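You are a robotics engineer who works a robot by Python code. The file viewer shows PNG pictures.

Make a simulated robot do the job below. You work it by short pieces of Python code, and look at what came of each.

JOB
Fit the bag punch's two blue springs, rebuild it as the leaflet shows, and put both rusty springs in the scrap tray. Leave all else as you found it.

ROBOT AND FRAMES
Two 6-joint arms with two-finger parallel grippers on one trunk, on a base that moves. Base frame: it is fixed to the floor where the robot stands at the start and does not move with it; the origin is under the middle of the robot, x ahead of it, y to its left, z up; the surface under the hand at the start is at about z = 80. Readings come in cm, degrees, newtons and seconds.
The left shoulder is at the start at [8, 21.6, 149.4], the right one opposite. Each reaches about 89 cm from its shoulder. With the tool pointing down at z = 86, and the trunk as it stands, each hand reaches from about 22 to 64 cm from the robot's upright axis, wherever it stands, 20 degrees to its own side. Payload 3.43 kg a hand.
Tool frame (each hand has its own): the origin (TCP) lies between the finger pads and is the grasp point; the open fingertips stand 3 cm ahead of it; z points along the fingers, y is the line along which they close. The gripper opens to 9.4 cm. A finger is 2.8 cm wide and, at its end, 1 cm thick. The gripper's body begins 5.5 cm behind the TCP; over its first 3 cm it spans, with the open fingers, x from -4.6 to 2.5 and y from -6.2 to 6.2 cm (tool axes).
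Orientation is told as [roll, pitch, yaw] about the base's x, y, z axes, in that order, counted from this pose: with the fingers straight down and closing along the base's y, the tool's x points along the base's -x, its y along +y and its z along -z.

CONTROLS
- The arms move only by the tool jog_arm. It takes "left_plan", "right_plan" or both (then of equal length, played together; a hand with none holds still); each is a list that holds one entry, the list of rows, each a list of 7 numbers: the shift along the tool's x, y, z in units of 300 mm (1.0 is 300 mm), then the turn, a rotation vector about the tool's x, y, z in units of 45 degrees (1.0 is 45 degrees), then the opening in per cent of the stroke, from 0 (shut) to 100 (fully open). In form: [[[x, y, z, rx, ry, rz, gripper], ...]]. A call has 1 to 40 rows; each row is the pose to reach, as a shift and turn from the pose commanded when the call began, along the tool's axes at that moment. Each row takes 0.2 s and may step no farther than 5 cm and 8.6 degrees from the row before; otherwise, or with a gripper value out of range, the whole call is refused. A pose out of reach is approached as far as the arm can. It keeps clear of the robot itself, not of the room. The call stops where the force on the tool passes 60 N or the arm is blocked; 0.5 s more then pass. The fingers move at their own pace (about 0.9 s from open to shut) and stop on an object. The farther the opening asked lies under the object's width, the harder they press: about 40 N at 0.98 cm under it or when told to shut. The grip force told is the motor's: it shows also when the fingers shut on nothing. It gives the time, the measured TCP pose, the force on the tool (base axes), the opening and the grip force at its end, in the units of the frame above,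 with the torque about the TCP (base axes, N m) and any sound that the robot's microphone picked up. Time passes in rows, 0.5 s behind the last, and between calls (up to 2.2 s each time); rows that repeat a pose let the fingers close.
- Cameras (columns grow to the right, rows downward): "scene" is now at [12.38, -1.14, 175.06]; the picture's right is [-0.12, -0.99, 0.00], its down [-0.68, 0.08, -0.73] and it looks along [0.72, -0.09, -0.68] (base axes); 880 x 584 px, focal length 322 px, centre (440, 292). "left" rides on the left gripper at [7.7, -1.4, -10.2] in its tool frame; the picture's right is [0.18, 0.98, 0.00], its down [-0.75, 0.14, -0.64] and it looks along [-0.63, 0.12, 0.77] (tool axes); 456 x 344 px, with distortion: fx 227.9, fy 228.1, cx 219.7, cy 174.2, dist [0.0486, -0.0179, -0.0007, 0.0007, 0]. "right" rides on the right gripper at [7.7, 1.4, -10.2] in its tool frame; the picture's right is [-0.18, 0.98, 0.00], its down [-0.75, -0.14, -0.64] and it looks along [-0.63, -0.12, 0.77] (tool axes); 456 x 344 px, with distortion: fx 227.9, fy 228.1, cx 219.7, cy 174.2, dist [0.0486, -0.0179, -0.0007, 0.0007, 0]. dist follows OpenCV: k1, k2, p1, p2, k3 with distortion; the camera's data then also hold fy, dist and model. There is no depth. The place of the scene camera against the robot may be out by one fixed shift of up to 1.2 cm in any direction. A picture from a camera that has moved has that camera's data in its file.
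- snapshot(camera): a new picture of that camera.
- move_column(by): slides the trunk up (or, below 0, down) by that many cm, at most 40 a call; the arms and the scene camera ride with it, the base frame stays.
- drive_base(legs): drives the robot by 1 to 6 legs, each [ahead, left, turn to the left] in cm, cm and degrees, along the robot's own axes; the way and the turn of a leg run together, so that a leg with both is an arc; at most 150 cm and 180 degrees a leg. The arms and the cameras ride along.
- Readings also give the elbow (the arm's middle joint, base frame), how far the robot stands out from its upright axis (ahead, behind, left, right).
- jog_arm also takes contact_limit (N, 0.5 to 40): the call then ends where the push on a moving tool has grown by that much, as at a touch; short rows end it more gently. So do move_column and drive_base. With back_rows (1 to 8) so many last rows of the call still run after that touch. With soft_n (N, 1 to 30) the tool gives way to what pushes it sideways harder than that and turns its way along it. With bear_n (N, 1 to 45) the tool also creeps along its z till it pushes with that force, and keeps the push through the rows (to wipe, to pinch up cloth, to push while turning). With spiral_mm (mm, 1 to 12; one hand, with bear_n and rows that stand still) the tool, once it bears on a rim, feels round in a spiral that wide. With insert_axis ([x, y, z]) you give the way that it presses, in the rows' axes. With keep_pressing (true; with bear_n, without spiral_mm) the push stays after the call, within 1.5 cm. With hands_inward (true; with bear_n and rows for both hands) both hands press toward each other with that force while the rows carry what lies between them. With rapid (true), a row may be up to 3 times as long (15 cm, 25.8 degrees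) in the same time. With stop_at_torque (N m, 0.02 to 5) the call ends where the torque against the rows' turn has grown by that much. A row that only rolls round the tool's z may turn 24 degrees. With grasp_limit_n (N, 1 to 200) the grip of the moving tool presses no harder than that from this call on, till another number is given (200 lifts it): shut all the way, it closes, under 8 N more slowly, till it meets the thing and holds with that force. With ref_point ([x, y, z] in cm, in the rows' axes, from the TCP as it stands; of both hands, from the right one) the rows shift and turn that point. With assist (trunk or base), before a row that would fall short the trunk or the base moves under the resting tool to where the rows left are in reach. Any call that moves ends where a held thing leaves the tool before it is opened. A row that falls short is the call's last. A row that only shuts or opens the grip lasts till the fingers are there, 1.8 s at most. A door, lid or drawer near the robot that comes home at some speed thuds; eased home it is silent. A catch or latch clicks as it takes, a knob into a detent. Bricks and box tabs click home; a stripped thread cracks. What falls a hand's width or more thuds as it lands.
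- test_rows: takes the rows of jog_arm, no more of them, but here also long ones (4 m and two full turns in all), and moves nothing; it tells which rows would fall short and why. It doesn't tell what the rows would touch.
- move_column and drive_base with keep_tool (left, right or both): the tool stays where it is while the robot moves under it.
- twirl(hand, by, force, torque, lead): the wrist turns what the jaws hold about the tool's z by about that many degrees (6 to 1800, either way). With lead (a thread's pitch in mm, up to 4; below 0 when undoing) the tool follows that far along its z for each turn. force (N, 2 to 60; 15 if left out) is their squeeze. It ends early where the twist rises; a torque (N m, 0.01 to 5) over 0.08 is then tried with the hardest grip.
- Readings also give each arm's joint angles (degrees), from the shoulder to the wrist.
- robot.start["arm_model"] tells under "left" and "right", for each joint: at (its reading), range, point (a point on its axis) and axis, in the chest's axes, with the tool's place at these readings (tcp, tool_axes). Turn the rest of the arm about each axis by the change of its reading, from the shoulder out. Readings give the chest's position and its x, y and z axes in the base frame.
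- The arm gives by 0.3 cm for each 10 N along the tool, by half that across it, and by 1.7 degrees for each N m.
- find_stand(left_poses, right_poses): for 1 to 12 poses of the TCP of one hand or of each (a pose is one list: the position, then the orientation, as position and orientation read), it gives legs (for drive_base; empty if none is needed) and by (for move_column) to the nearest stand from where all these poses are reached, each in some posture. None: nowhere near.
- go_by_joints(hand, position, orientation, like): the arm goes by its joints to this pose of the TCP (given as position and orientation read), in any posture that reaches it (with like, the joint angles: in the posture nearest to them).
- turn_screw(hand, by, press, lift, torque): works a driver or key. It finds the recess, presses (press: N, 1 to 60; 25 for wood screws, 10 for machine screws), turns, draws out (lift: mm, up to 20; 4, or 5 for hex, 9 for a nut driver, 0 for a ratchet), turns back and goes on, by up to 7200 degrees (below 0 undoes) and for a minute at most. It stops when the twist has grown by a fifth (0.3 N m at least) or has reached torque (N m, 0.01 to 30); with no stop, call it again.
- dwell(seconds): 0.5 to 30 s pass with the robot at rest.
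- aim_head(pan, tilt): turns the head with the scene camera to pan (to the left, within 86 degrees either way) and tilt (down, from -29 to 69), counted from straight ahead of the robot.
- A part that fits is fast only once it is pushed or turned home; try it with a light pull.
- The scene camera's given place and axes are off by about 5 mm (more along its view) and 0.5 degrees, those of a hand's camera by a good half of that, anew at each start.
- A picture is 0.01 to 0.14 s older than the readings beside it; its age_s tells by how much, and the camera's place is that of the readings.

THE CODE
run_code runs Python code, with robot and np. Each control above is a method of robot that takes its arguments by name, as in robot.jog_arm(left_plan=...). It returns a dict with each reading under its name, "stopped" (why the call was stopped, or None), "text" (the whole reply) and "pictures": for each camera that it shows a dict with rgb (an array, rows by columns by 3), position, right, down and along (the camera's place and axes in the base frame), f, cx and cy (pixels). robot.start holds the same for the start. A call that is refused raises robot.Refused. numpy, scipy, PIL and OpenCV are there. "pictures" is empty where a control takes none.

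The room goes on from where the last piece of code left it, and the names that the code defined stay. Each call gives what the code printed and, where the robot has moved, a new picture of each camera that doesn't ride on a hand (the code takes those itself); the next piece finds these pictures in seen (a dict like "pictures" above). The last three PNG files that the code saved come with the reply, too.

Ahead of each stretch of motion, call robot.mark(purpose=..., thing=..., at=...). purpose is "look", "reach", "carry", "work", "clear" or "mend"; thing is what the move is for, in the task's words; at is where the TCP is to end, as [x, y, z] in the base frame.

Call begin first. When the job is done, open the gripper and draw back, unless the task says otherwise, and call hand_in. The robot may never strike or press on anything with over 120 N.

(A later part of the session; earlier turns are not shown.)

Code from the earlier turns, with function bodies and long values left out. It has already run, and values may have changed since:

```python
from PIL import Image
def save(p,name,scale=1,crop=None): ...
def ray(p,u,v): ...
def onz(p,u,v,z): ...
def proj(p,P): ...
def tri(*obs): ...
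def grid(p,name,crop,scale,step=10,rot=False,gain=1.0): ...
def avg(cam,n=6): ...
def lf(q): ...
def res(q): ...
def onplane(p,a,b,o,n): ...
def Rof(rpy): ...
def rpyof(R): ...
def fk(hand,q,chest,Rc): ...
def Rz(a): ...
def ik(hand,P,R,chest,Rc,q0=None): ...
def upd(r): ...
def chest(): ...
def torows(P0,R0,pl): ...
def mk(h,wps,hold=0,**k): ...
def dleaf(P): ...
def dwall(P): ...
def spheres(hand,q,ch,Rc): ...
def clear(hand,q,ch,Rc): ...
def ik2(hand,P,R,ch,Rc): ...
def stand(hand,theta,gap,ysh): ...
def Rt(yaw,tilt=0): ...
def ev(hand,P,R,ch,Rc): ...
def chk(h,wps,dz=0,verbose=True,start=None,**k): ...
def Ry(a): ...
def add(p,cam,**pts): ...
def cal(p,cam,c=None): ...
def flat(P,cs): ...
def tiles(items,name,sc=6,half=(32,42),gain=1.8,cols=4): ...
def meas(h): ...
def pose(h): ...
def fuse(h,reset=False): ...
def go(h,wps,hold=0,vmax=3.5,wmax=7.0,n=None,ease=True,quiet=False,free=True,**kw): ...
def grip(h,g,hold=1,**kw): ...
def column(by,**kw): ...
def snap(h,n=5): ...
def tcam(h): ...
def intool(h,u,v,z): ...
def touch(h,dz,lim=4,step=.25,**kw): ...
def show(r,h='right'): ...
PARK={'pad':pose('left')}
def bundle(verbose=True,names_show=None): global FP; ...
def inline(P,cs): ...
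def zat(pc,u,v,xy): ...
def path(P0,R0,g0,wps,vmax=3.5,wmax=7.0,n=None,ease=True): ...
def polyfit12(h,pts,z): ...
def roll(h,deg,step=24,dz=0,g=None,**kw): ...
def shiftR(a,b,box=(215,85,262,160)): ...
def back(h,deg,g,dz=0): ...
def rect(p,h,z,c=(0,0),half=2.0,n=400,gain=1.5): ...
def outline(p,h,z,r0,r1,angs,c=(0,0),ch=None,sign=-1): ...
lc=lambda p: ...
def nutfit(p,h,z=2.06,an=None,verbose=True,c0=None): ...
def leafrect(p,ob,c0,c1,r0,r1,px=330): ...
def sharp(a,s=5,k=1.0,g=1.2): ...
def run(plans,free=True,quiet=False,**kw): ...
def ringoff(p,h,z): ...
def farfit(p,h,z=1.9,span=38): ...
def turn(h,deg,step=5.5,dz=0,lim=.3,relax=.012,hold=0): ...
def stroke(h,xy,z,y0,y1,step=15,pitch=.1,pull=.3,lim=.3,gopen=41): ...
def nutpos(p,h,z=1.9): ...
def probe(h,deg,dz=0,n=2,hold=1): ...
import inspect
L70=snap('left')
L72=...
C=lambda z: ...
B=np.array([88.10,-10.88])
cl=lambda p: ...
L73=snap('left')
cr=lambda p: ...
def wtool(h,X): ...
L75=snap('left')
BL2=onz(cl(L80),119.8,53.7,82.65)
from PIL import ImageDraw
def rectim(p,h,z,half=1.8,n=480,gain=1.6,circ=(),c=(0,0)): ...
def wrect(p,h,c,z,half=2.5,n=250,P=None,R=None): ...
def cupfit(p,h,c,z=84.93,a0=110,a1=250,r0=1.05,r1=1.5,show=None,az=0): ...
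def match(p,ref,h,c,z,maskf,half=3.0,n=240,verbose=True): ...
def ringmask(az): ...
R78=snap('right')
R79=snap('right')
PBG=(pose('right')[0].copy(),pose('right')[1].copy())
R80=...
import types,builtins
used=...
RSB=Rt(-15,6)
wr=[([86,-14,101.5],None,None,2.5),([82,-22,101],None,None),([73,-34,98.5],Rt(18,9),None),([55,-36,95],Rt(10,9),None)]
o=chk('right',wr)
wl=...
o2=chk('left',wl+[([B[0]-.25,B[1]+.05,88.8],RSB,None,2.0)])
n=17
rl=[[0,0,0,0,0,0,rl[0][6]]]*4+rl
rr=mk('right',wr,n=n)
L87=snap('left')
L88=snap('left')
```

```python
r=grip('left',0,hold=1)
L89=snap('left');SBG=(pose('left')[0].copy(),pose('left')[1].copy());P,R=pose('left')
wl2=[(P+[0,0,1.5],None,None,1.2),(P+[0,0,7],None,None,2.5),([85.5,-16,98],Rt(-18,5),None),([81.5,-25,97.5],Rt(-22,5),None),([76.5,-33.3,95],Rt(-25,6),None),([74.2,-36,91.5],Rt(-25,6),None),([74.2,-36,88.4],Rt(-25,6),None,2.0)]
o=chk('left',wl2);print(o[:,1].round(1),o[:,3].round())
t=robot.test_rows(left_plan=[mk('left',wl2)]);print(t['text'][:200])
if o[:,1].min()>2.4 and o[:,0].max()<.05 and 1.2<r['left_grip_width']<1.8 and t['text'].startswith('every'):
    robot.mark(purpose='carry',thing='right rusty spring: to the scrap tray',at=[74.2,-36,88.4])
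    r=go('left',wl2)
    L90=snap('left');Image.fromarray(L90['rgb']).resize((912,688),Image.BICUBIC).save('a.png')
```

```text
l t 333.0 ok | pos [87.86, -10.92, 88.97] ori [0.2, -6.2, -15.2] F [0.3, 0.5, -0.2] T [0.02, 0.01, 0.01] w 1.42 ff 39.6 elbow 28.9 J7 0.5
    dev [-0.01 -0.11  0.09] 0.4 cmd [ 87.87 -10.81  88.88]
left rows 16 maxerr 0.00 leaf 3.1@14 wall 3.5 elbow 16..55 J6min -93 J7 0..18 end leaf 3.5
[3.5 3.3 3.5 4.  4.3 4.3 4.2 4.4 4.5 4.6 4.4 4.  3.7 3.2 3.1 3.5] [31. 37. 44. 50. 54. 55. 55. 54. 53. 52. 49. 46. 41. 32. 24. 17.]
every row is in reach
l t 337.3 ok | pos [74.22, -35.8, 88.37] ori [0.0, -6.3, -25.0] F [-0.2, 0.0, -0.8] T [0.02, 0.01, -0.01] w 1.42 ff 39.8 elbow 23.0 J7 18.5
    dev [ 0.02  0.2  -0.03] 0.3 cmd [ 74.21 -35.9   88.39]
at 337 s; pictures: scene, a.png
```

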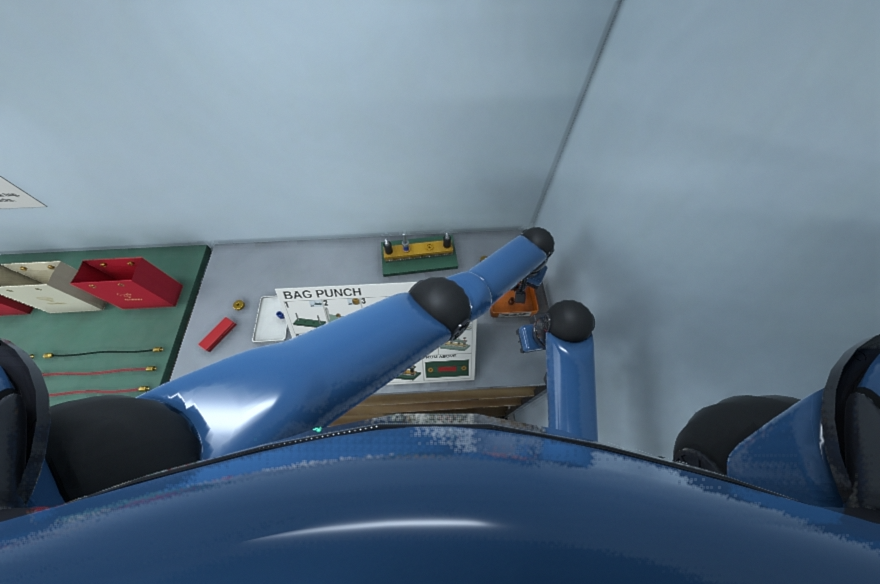

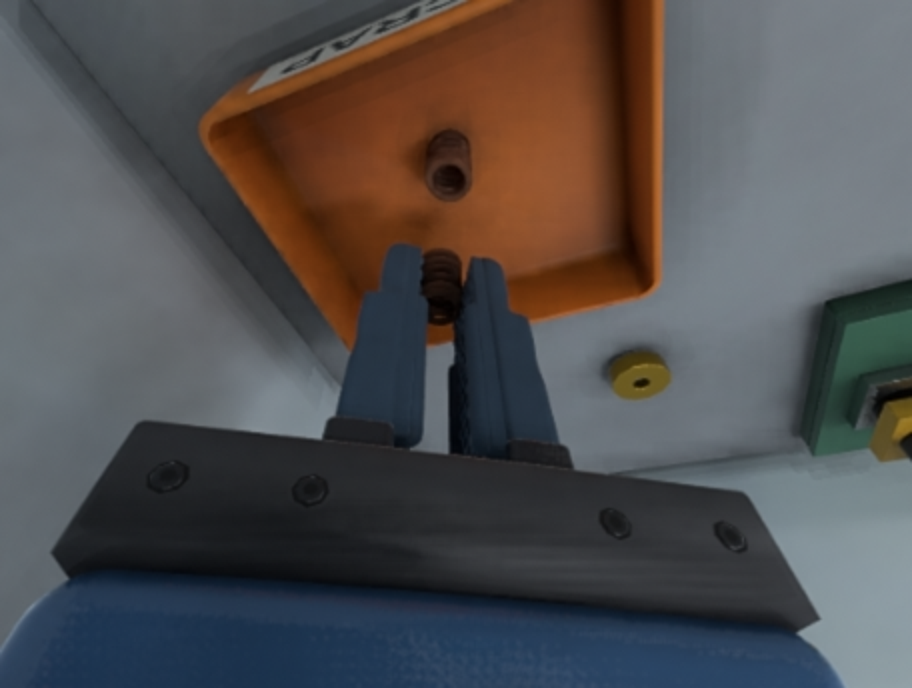

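```python
robot.mark(purpose='clear',thing='right rusty spring: let it go in the scrap tray',at=[74.2,-36,88.4])
r=grip('left',34,hold=1)
L91=snap('left');Image.fromarray(L91['rgb']).resize((912,688),Image.BICUBIC).save('a.png')
RD=Rt(-40,6);T2=np.r_[BL2[:2]-.27*np.array([np.cos(np.radians(-40)),np.sin(np.radians(-40))]),84.65]
wl3=[([74.2,-36,91.5],None,None,2.5),([76.5,-33.3,95],None,None),([81.5,-23,98.5],Rt(-22,3),None),([86,-6,100],Rt(-20,1),None),([86,8,101.5],Rt(-25,1),None),([82,20,102.5],Rt(-32,3),None),([75,29.5,101],Rt(-40,6),None),([66.5,31,94],RD,None),(T2+[0,0,2.8],RD,None,2.5)]
o=chk('left',wl3+[(T2,RD,None)],vmax=4);print(o[:,1].round(1))
```

```text
l t 338.3 ok | pos [74.24, -35.8, 88.34] ori [0.0, -6.3, -25.0] F [0.0, -1.0, 0.0] T [0.02, -0.01, 0.02] w 3.21 ff 0.0 elbow 22.4 J7 18.5
    dev [ 0.03  0.1  -0.05] 0.1 cmd [ 74.21 -35.9   88.39]
left rows 28 maxerr 0.00 leaf 3.0@0 wall 3.1 elbow 29..92 J6min -112 J7 -75..18 end leaf 4.1
[3.  3.7 4.  4.6 4.8 4.7 4.5 4.5 4.6 4.7 4.5 4.3 4.2 4.3 4.4 4.1 3.7 3.4
 3.2 3.4 4.3 5.  5.6 5.7 5.3 4.8 4.3 4.1]
at 338 s; pictures: scene, a.png
```

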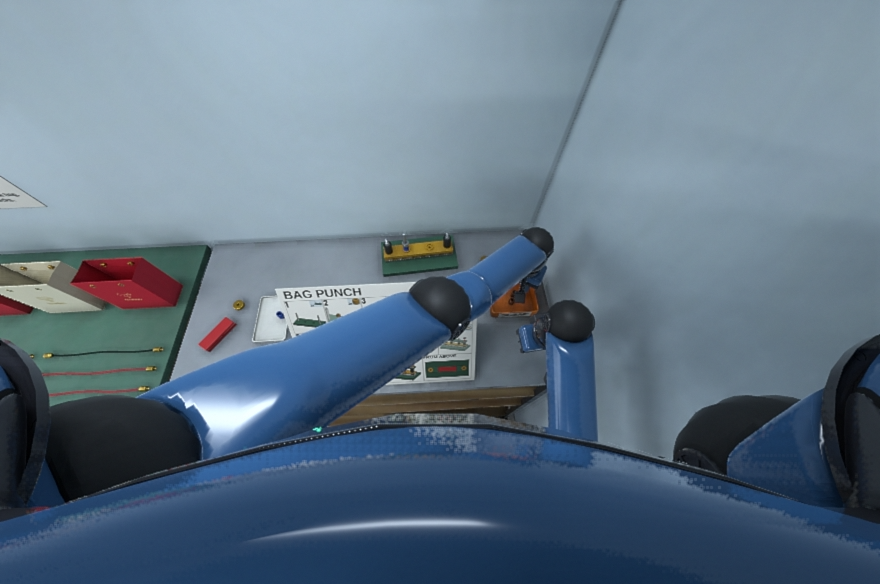

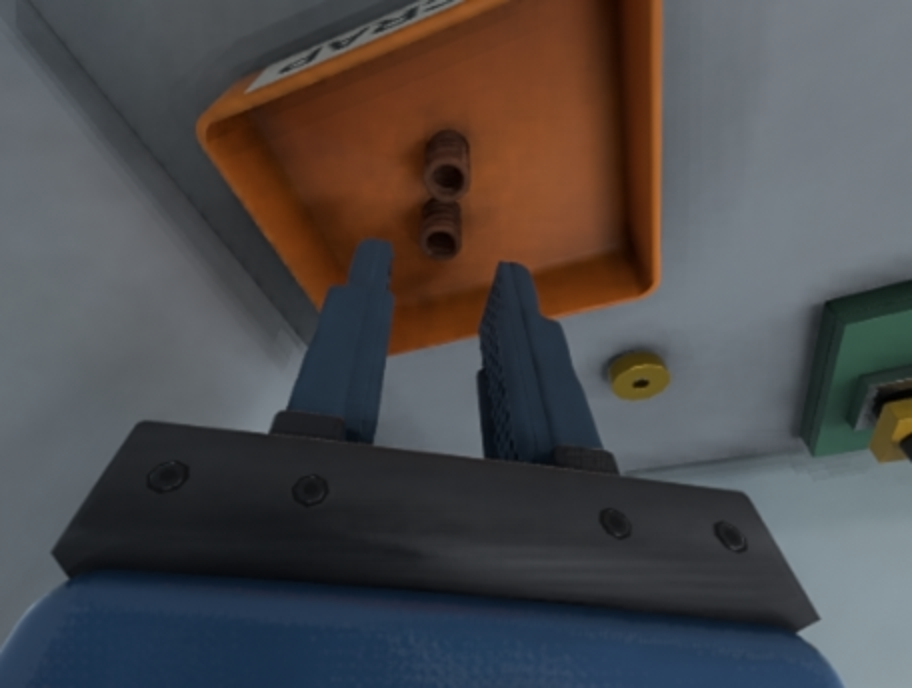

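```python
robot.mark(purpose='reach',thing='second blue spring',at=list(map(float,T2)))
r=go('left',wl3+[(T2,RD,None,1.8)],vmax=4)
L92=snap('left')
tiles([(L88,(218,145)),(L92,(218,145))],'a.png',sc=8,half=(45,45),gain=1.5)
```

```text
l t 344.5 ok | pos [65.55, 30.34, 84.74] ori [-0.1, -5.7, -40.1] F [-0.3, -0.7, 0.1] T [0.02, 0.01, -0.04] w 3.21 ff 0.0 elbow 79.6 J7 -75.9
    dev [0.13 0.02 0.09] 0.3 cmd [65.48 30.33 84.69]
at 345 s; pictures: scene, a.png
```

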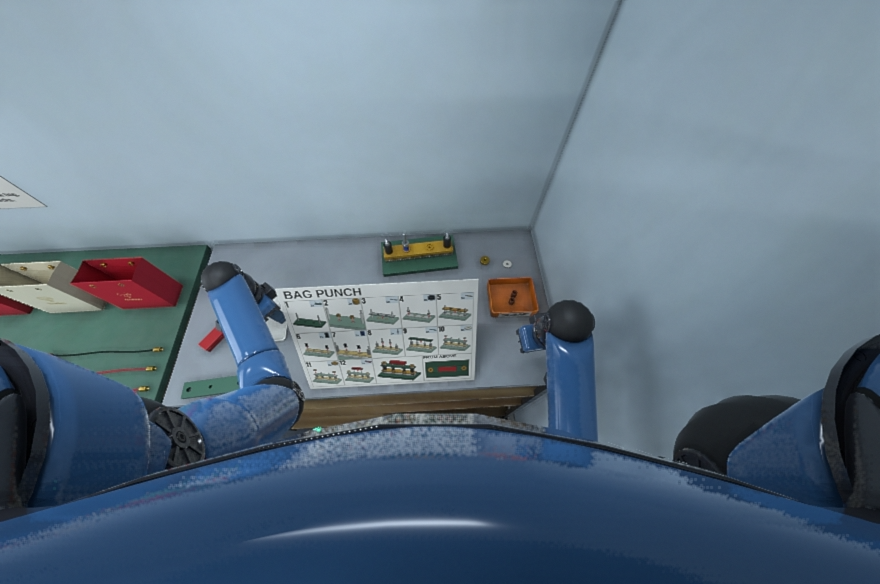

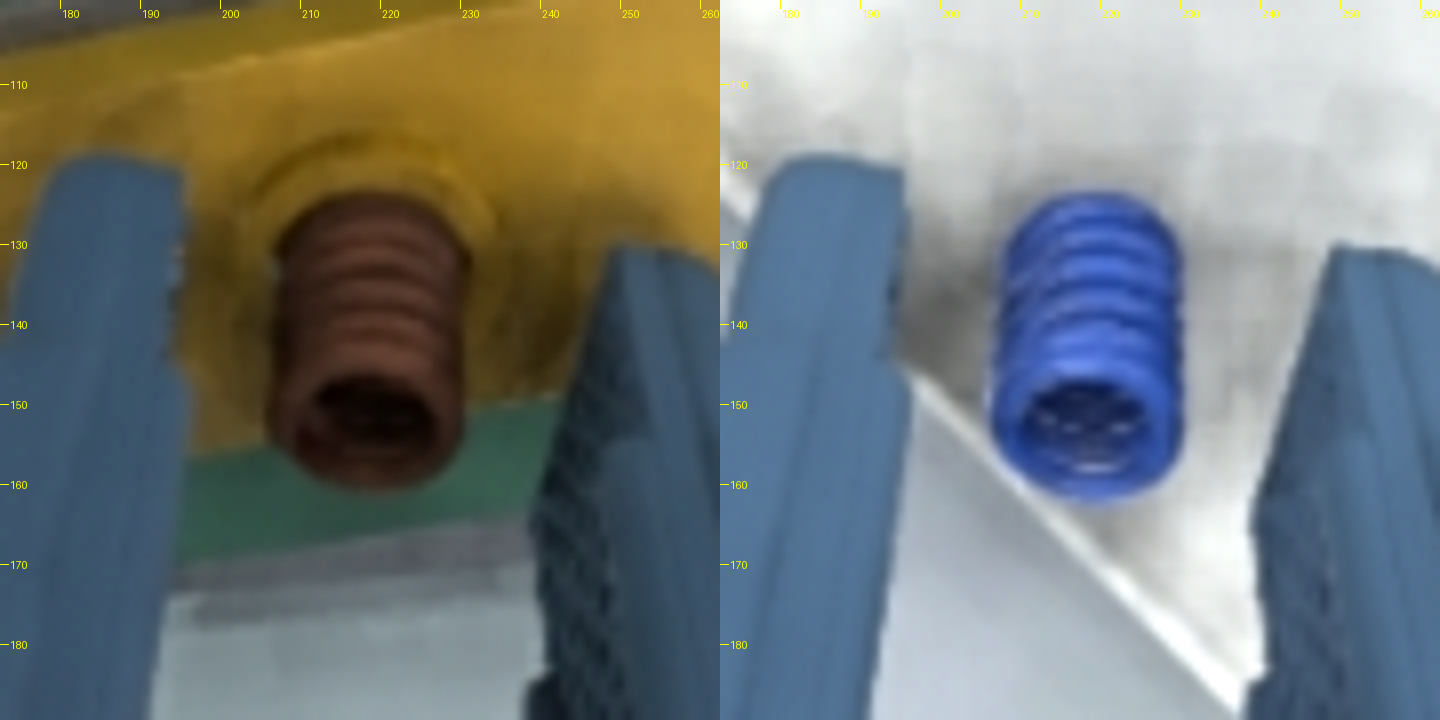

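```python
r=grip('left',0,hold=1)
L93=snap('left');P,R=pose('left');X=SBG[0]
wl4=[(P+[0,0,4],None,None,2.5),([66.8,31,94.5],None,None),([75,29.5,101],None,None),([82,20,102.5],Rt(-32,3),None),([86.3,7,101.5],Rt(-22,2),None),([87.7,-7,99.8],Rt(-15,4),None),([X[0],X[1],97.3],SBG[1],None),([X[0],X[1],93],None,None),([X[0],X[1],89.95],None,None,1.8)]
o=chk('left',wl4);print(o[:,1].round(1))
if o[:,1].min()>2.3 and o[:,0].max()<.05 and 1.2<r['left_grip_width']<1.8:
    robot.mark(purpose='carry',thing='second blue spring: into the right seat',at=list(map(float,X)))
    r=go('left',wl4)
    L94=snap('left')
    tiles([(L88,(218,135)),(L89,(218,135)),(L93,(218,135)),(L94,(218,135))],'a.png',sc=8,half=(25,36),gain=1.6)
    def rm(az,lo=125,hi=235):
        def f(X,Y):
            r=np.hypot(X,Y);a=(np.degrees(np.arctan2(Y,X))-az)%360
            return (r>1.0)&(r<1.65)&(a>lo)&(a<hi)
        return f
    for ref in (L88,L89): d=match(L94,ref,'left',B,84.7,rm(-15));print(ref['tcp'][:2]+d,L94['tcp'])
```

```text
l t 345.7 ok | pos [65.56, 30.34, 84.72] ori [-0.1, -5.7, -40.1] F [0.8, -0.4, 0.3] T [0.04, 0.03, -0.01] w 1.55 ff 40.0 elbow 79.5 J7 -75.9
    dev [0.08 0.01 0.03] 0.2 cmd [65.48 30.33 84.69]
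left rows 24 maxerr 0.00 leaf 3.2@8 wall 3.1 elbow 32..92 J6min -112 J7 -75..0 end leaf 3.4
[4.3 4.7 5.4 5.7 5.3 4.7 4.  3.3 3.2 3.4 3.7 3.8 4.  4.2 4.4 4.5 4.7 4.9
 5.1 4.6 3.6 3.3 3.4 3.4]
l t 350.9 ok | pos [87.69, -10.89, 90.13] ori [-0.1, -5.9, -14.9] F [-0.4, 0.2, 0.0] T [0.0, -0.01, -0.04] w 1.42 ff 40.5 elbow 35.9 J7 0.7
    dev [-0.18 -0.08  0.18] 0.1 cmd [ 87.78 -10.85  90.04]
scene shift [ 0.2  -0.11] ncc 0.79
[ 88.07 -10.92] [ 87.78 -10.85  90.04]
scene shift [ 0.2 -0.2] ncc 0.63
[ 88.07 -11.01] [ 87.78 -10.85  90.04]
at 351 s; pictures: scene, a.png
```

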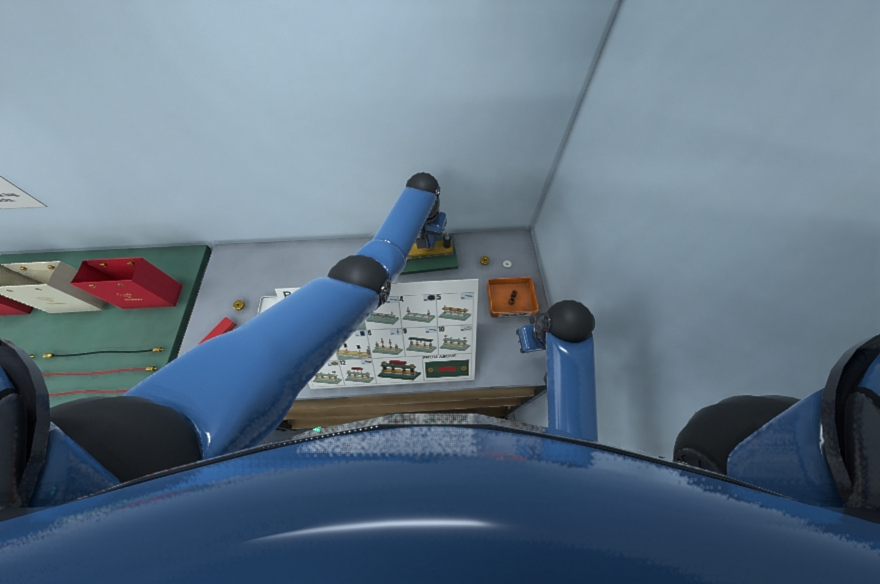

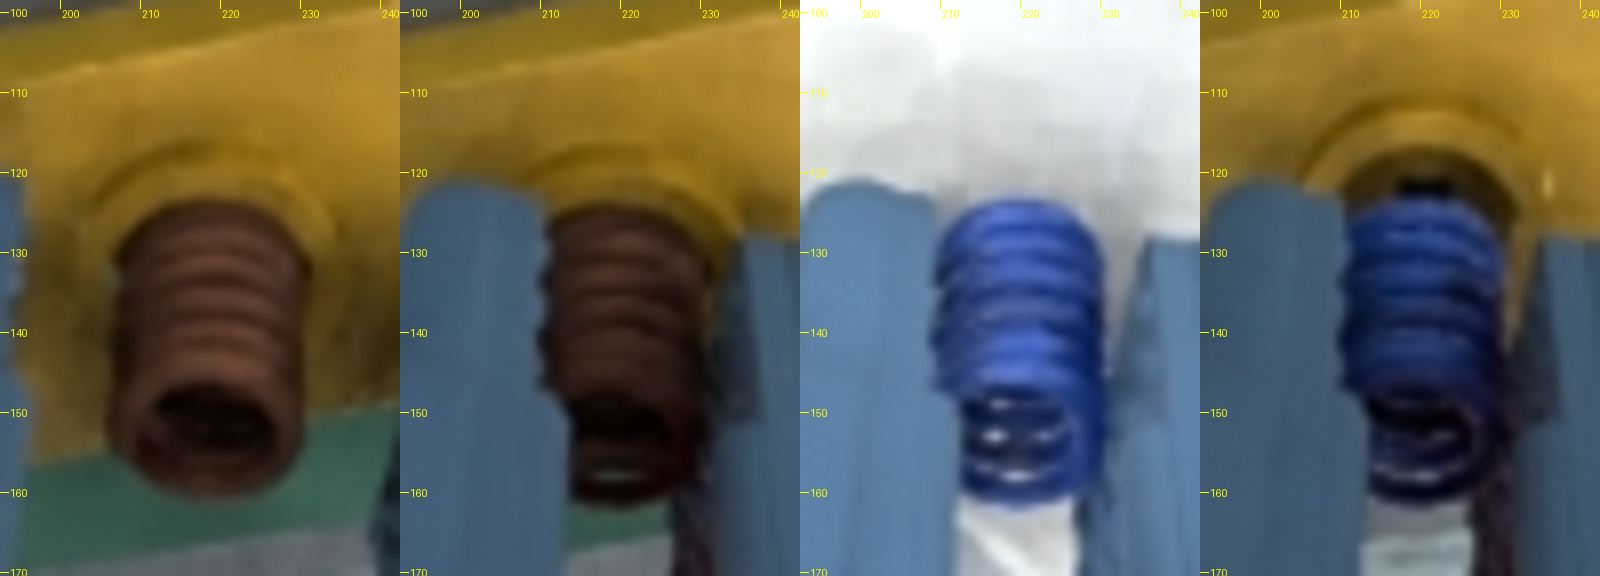

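```python
def wshow(ps,h,c,z,name,half=2.2,n=440,gain=1.7,circ=(.87,1.25)):
    out=[]
    for p in ps:
        im=Image.fromarray(np.clip(wrect(p,h,c,z,half,n)*gain,0,255).astype(np.uint8));d=ImageDraw.Draw(im);k=n/(2*half)
        for rad in circ: d.ellipse([n/2-rad*k,n/2-rad*k,n/2+rad*k,n/2+rad*k],outline='red')
        out.append(np.array(im))
    Image.fromarray(np.hstack(out)).save(name)
wshow([L87,L88,L89,L94],'left',B,84.93,'a.png')
d=match(L94,L88,'left',B,84.8,rm(-15,140,220));d=match(L94,L87,'left',B,84.8,rm(-15,135,225));d=match(L88,L87,'left',B,84.8,rm(-15,115,245))
```

```text
scene shift [ 0.21 -0.15] ncc 0.86
scene shift [ 0.04 -0.04] ncc 0.87
scene shift [-0.13 -0.02] ncc 0.67
at 351 s; pictures: a.png
```

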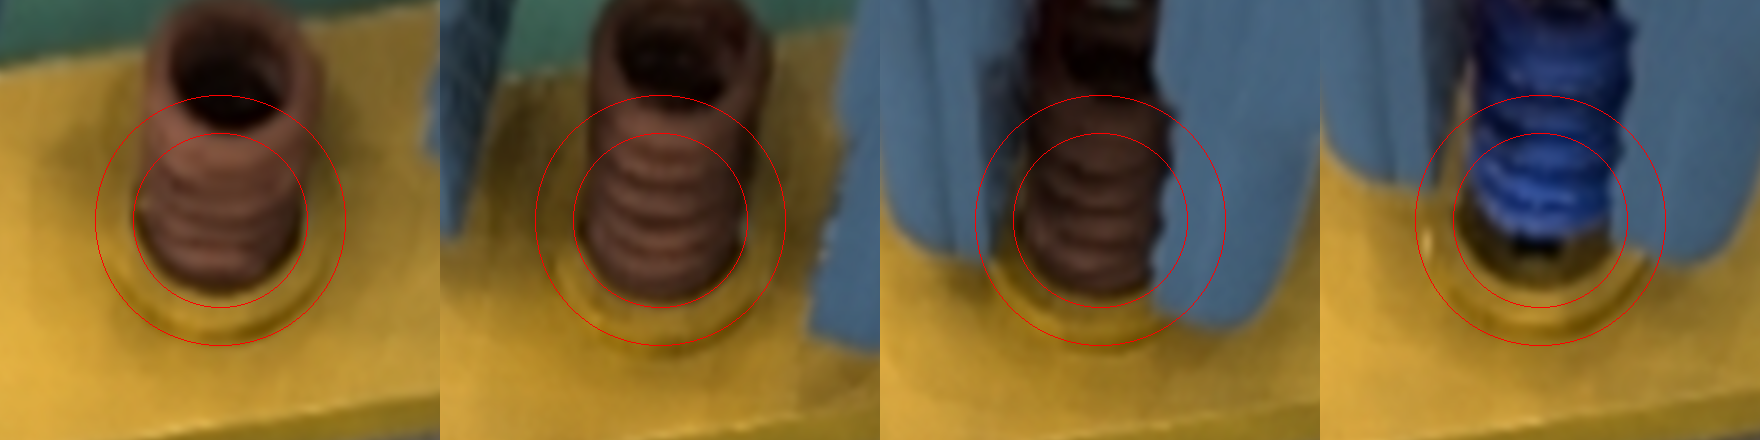

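```python
r=go('left',[([88.0,-10.82,89.65],None,None),([88.0,-10.82,88.4],None,None)],n=7,ease=False,contact_limit=3)
L95=snap('left')
wshow([L89,L95],'left',B,84.93,'a.png')
tiles([(L89,(218,135)),(L95,(218,135))],'b.png',sc=10,half=(40,40),gain=1.6)
```

```text
l t 352.7 STOP | pos [88.08, -10.7, 89.06] ori [-0.1, -5.8, -14.9] F [-0.1, 0.7, 0.7] T [0.01, 0.01, 0.0] w 1.42 ff 39.8 elbow 26.5 J7 0.5
   >> ["stopped in row 7 (left hand): the force on the tool changed by as much as was asked; the commanded pose now lies on the row's line, as far along as the tool got"]
    dev [0.08 0.12 0.  ] 0.1 cmd [ 88.03 -10.78  89.06]
at 353 s; pictures: scene, a.png, b.png
```

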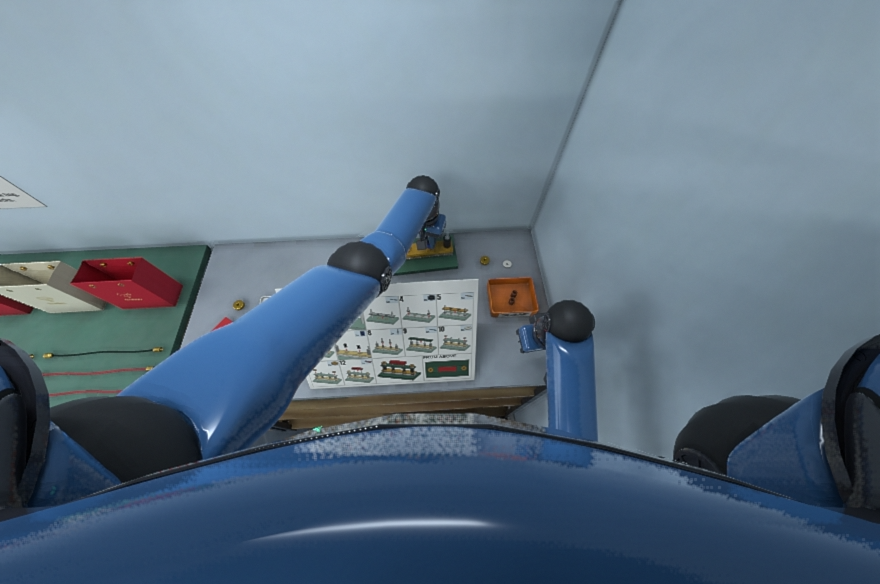

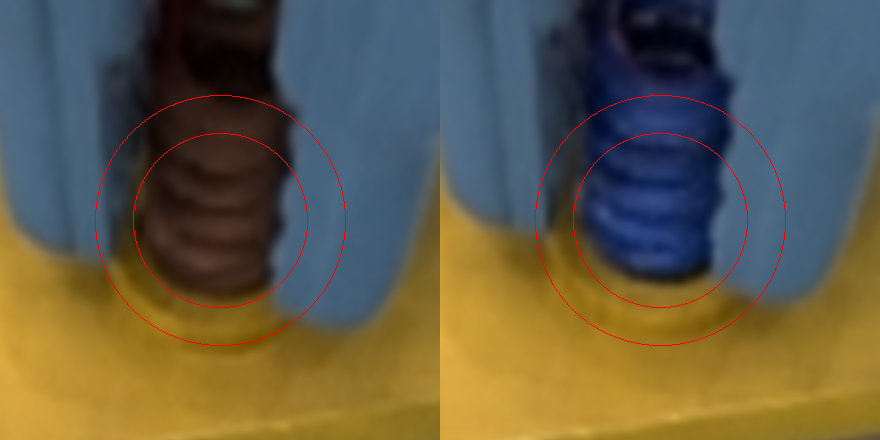

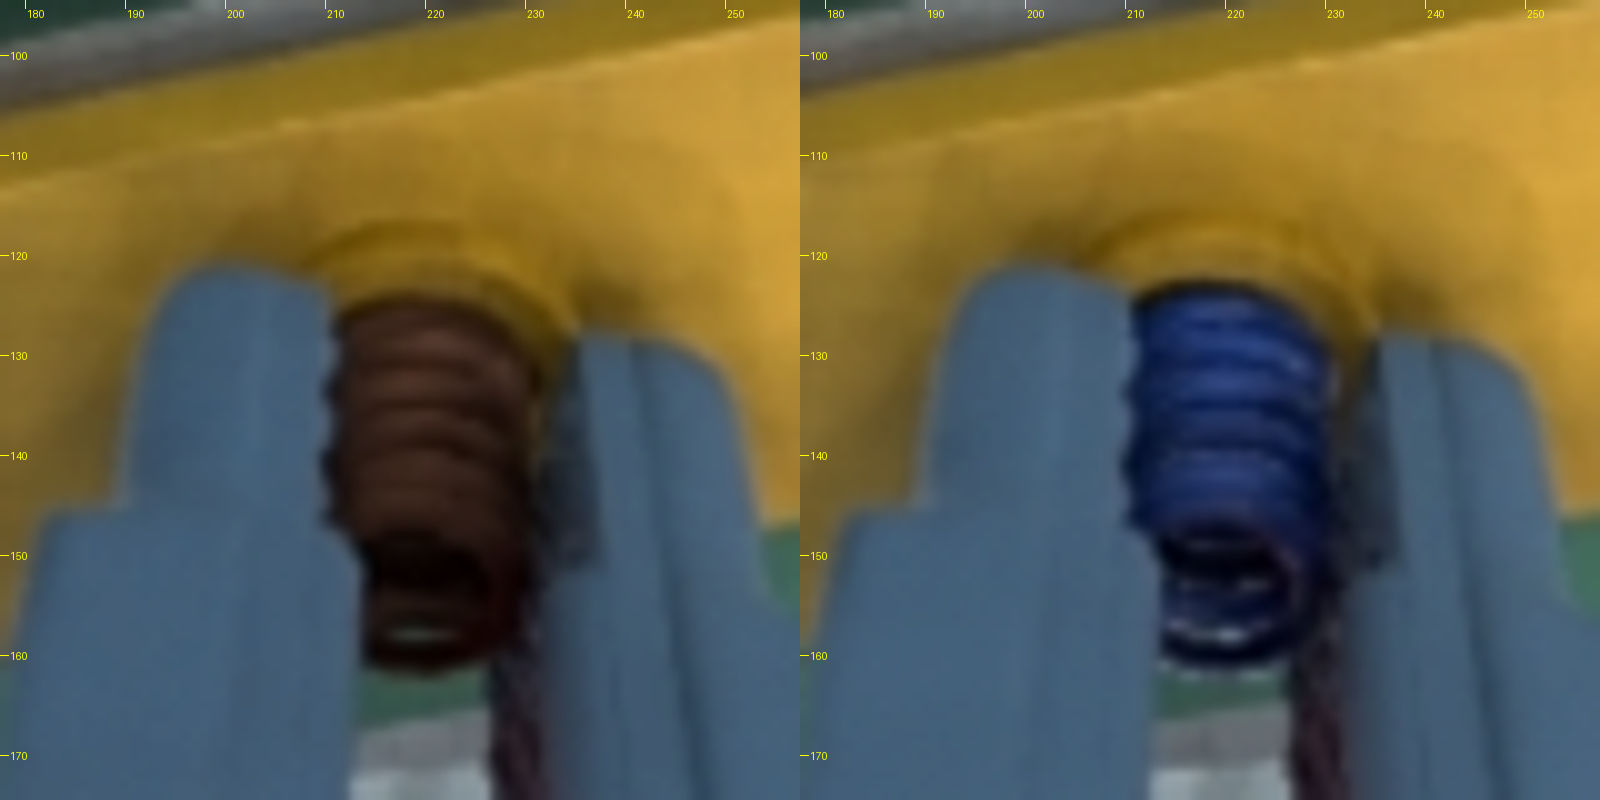

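```python
robot.mark(purpose='work',thing='second blue spring: press it home',at=[88.0,-10.8,88.9])
P,R=pose('left')
r=go('left',[(P+[0,0,-.45],None,None)],n=1,ease=False,free=False)
robot.mark(purpose='clear',thing='second blue spring',at=[84,17,102])
dd=(R.T@np.array([0,0,.38])/30).tolist()
r=run({'left':[[*dd,0,0,0,0.],[*dd,0,0,0,34.],[*dd,0,0,0,34.]]},free=False)
L96=snap('left')
tiles([(L88,(218,140)),(L96,(218,140))],'a.png',sc=10,half=(35,35),gain=1.6)
Rr=snap('right');tiles([(R80,(222,120)),(Rr,(222,120))],'b.png',sc=6,half=(35,60),gain=1.6)
```

```text
l t 353.3 ok | pos [88.06, -10.71, 89.06] ori [0.0, -6.2, -14.9] F [0.8, 1.4, 8.1] T [0.05, 0.06, 0.03] w 1.42 ff 39.9 elbow 25.3 J7 0.6
    dev [0.03 0.07 0.45] 0.3 cmd [ 88.03 -10.78  88.61]
l t 354.3 ok | pos [88.11, -10.73, 89.02] ori [0.0, -6.1, -14.9] F [0.1, 0.0, 0.6] T [-0.02, 0.02, 0.02] w 3.23 ff 0.0 elbow 26.8 J7 0.6
    dev [0.08 0.05 0.03] 0.2 cmd [ 88.03 -10.78  88.99]
at 354 s; pictures: scene, a.png, b.png
```

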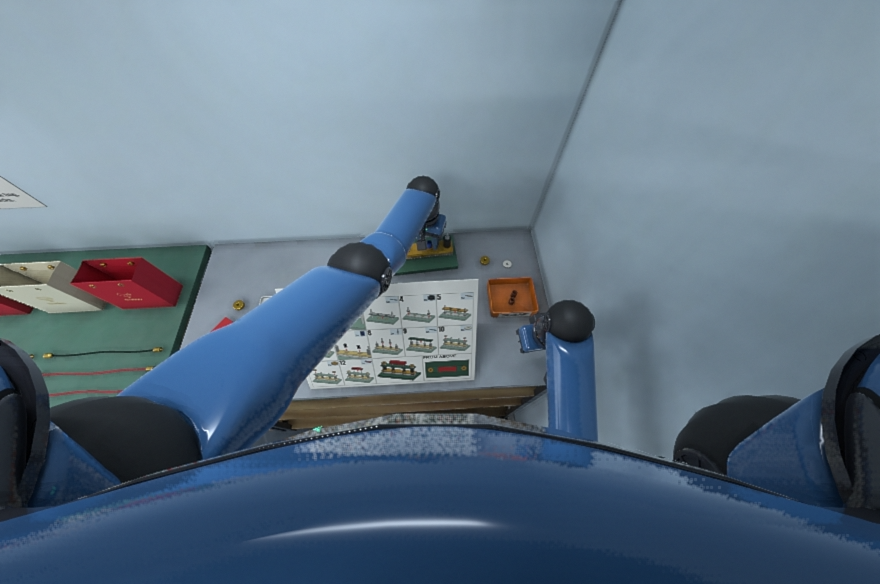

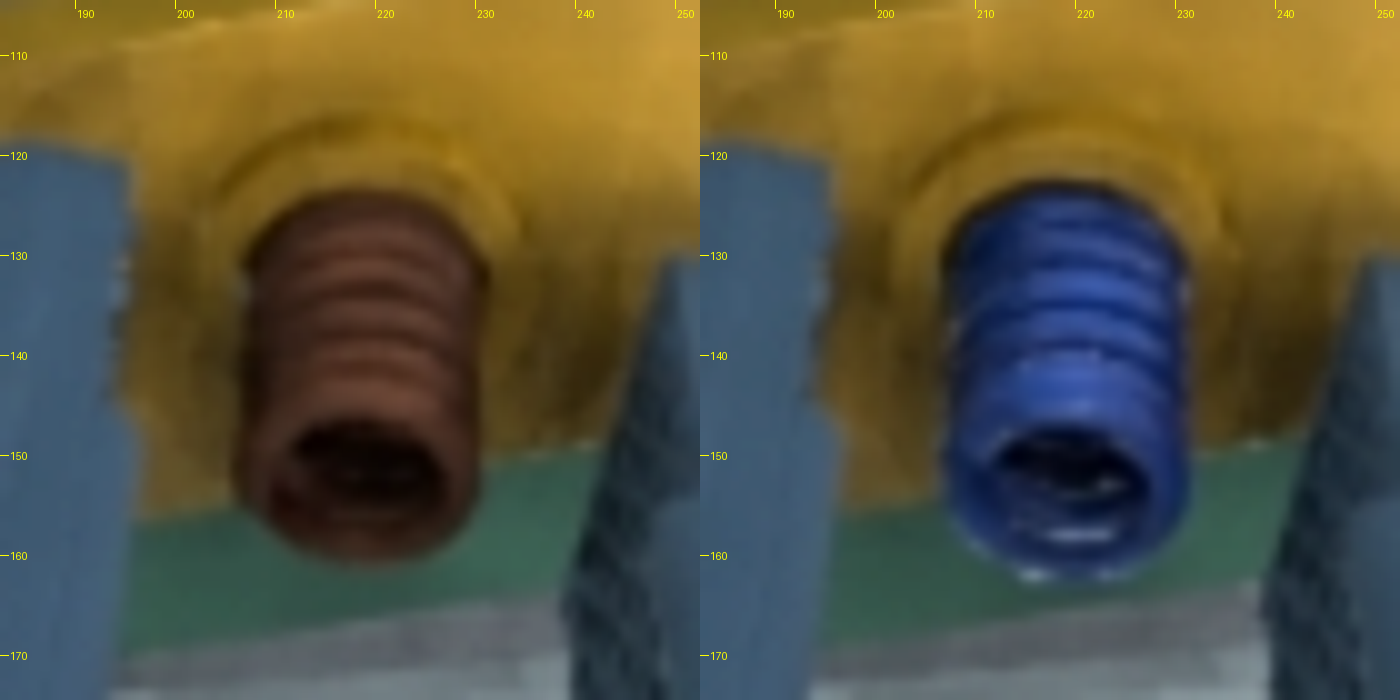

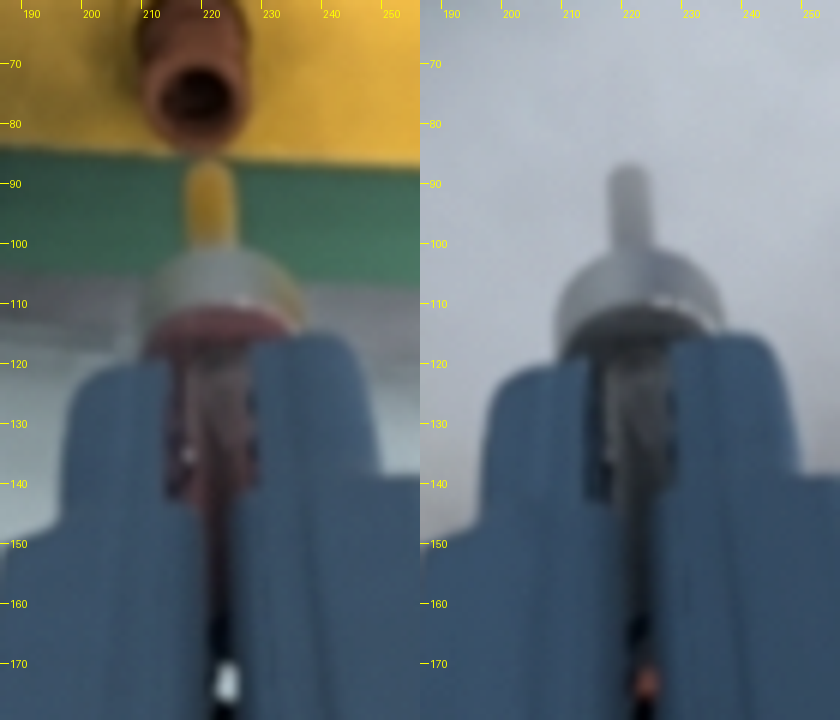

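```python
P,R=pose('left');PP,RP=PARK['plate'];X=PBG[0]
wl=[(P+[0,0,8.5],None,None,2.8),([87.5,-4,100.5],Rt(-20,2),None),([86,8,101.5],Rt(-32),None),([82,20,102.3],Rt(-45),None),([74,32,100.3],Rt(-60),56),([55,41,92],Rt(-76),None),([PP[0],PP[1],88.5],RP,None),([PP[0],PP[1],85.3],RP,None,2.0)]
wr=[([73,-34,98.5],Rt(18,9),None),([82,-22,101],PBG[1],None),([86,-14,101.8],None,None),([X[0],X[1],99.8],None,None),([X[0],X[1],96.3],PBG[1],None,2.0)]
o1=chk('left',wl);o2=chk('right',wr);print(o1[:,1].round(1),o2[:,1].round(1))
n=len(o1)
rl=mk('left',wl);rr=mk('right',wr,n=n-5);rr=[[0,0,0,0,0,0,0.]]*5+rr
if min(o1[:,1].min(),o2[:,1].min())>2.3 and max(o1[:,0].max(),o2[:,0].max())<.05:
    robot.mark(purpose='carry',thing='right punch: back into its place through the blue spring',at=list(map(float,X)))
    r=run({'left':rl,'right':rr})
    R81=snap('right');tiles([(R80,(222,85)),(R81,(222,85))],'a.png',sc=8,half=(50,50),gain=1.6)
    for ref in (R79,R80): d=match(R81,ref,'right',B,84.7,ringmask(24));print(ref['tcp'][:2]+d,R81['tcp'])
```

```text
left rows 29 maxerr 0.00 leaf 3.1@14 wall 2.7 elbow 34..98 J6min -112 J7 -142..0 end leaf 15.7
right rows 17 maxerr 0.00 leaf 3.9@11 wall 4.5 elbow 46..130 J6min -110 J7 -13..0 end leaf 4.6
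[ 3.5  3.6  4.2  5.2  5.3  5.2  4.9  4.7  4.6  4.4  4.1  3.9  3.7  3.4
  3.1  3.2  4.   5.3  6.7  8.3  9.8 11.3 12.6 13.8 15.  16.2 16.1 15.9
 15.7] [6.3 6.1 6.2 6.4 6.7 7.3 7.7 7.4 6.2 4.9 4.1 3.9 4.5 5.7 5.2 4.8 4.6]
l t 360.6 ok | pos [46.59, 40.11, 85.23] ori [0.2, 0.2, -81.0] F [0.1, -0.1, 0.4] T [0.02, 0.02, -0.01] w 5.22 ff 0.1 elbow 91.8 J7 -142.9
    dev [ 0.2   0.22 -0.07] 0.4 cmd [46.49 40.   85.27]
r t 360.6 ok | pos [87.91, -10.81, 96.42] ori [0.0, -8.9, 24.0] F [-0.8, 0.4, 0.4] T [0.02, 0.03, 0.0] w 0.68 ff 40.1 elbow 45.6 J7 0.4
    dev [0.03 0.13 0.12] 0.1 cmd [ 87.89 -10.87  96.36]
scene shift [ 0.04 -0.13] ncc 0.90
[ 87.92 -11.07] [ 87.89 -10.87  96.36]
scene shift [-0.02 -0.12] ncc 0.91
[ 87.83 -11.04] [ 87.89 -10.87  96.36]
at 361 s; pictures: scene, a.png
```

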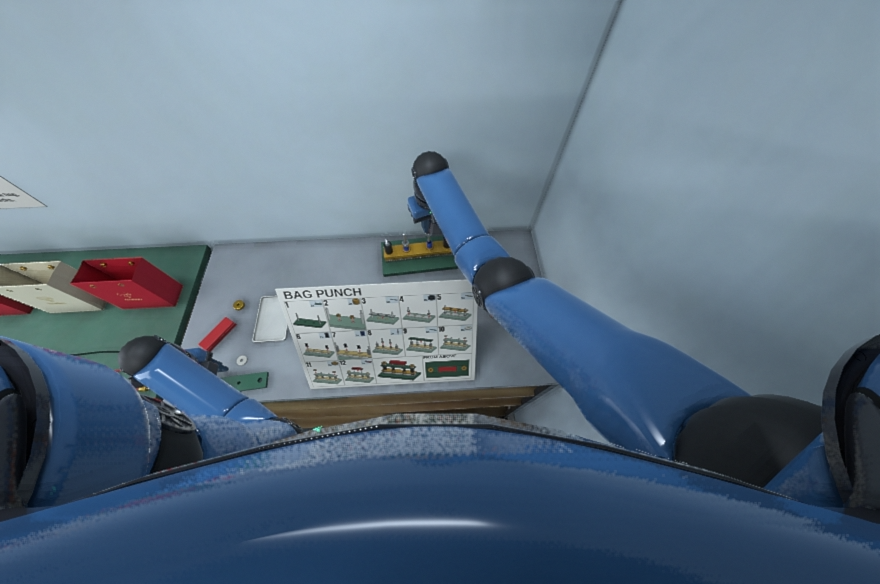

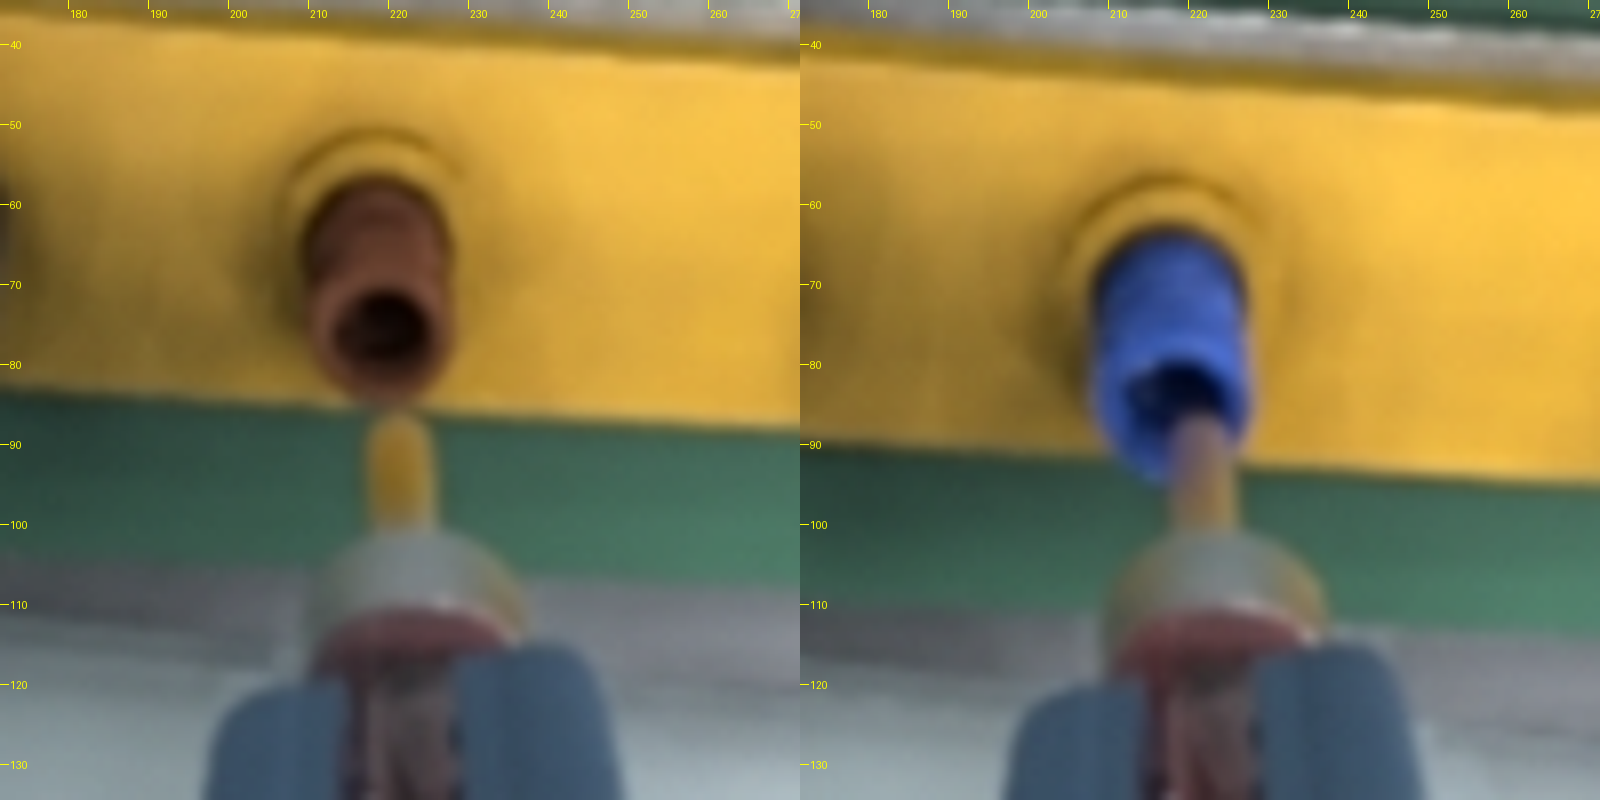

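```python
r=go('right',[([87.94,-11.09,96.0],None,None),([87.94,-11.09,91.8],None,None)],n=14,ease=False,contact_limit=3)
R82=snap('right');d=match(R82,R79,'right',B,84.7,ringmask(24));print(R79['tcp'][:2]+d,R82['tcp'])
tiles([(R79,(222,95)),(R82,(222,95))],'a.png',sc=8,half=(40,45),gain=1.6)
```

```text
r t 363.9 STOP | pos [87.88, -10.93, 92.48] ori [0.0, -8.9, 24.0] F [-0.2, 0.5, 0.8] T [-0.02, 0.04, -0.01] w 0.68 ff 40.0 elbow 34.6 J7 0.2
   >> ["stopped in row 14 (right hand): the force on the tool changed by as much as was asked; the commanded pose now lies on the row's line, as far along as the tool got"]
    dev [-0.06  0.16 -0.  ] 0.0 cmd [ 87.92 -11.04  92.48]
scene shift [ 0.11 -0.04] ncc 0.93
[ 87.98 -10.98] [ 87.92 -11.04  92.48]
at 364 s; pictures: scene, a.png
```

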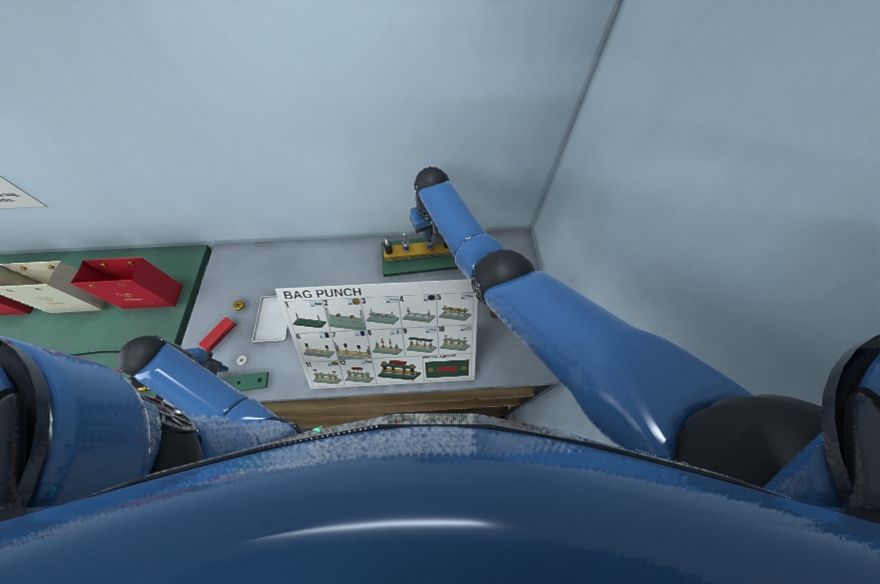

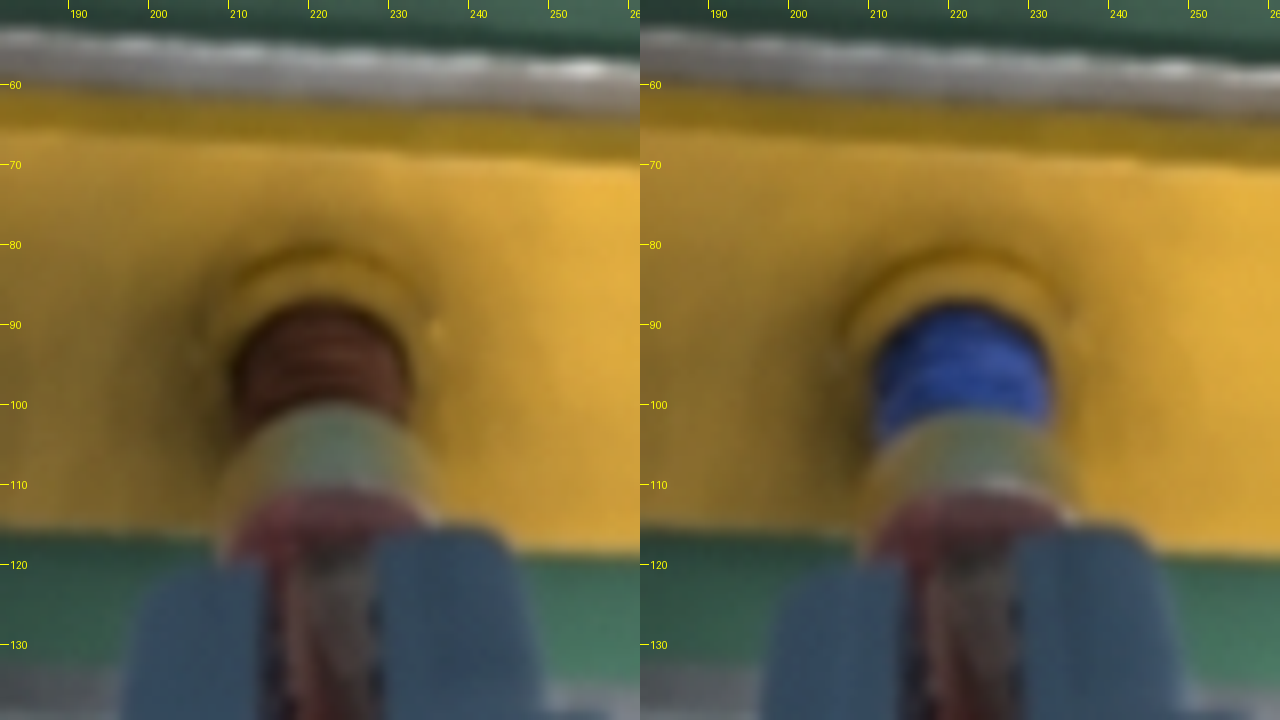

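```python
robot.mark(purpose='clear',thing='right punch',at=[85.5,-32,97])
r=grip('right',38,hold=1)
R83=snap('right');tiles([(R78,(225,125)),(R83,(225,125))],'a.png',sc=7,half=(40,60),gain=1.6)
L97=snap('left');tiles([(L70,(222,145)),(L72,(222,145)),(L73,(222,145)),(L97,(222,145))],'b.png',sc=4.5,half=(42,75),gain=1.7)
```

```text
r t 364.8 ok | pos [87.87, -11.06, 92.49] ori [0.0, -8.9, 24.0] F [-1.0, -0.4, 0.3] T [-0.02, -0.01, -0.01] w 3.55 ff 0.1 elbow 35.4 J7 0.2
    dev [-0.05 -0.02  0.01] 0.0 cmd [ 87.92 -11.04  92.48]
at 365 s; pictures: scene, a.png, b.png
```

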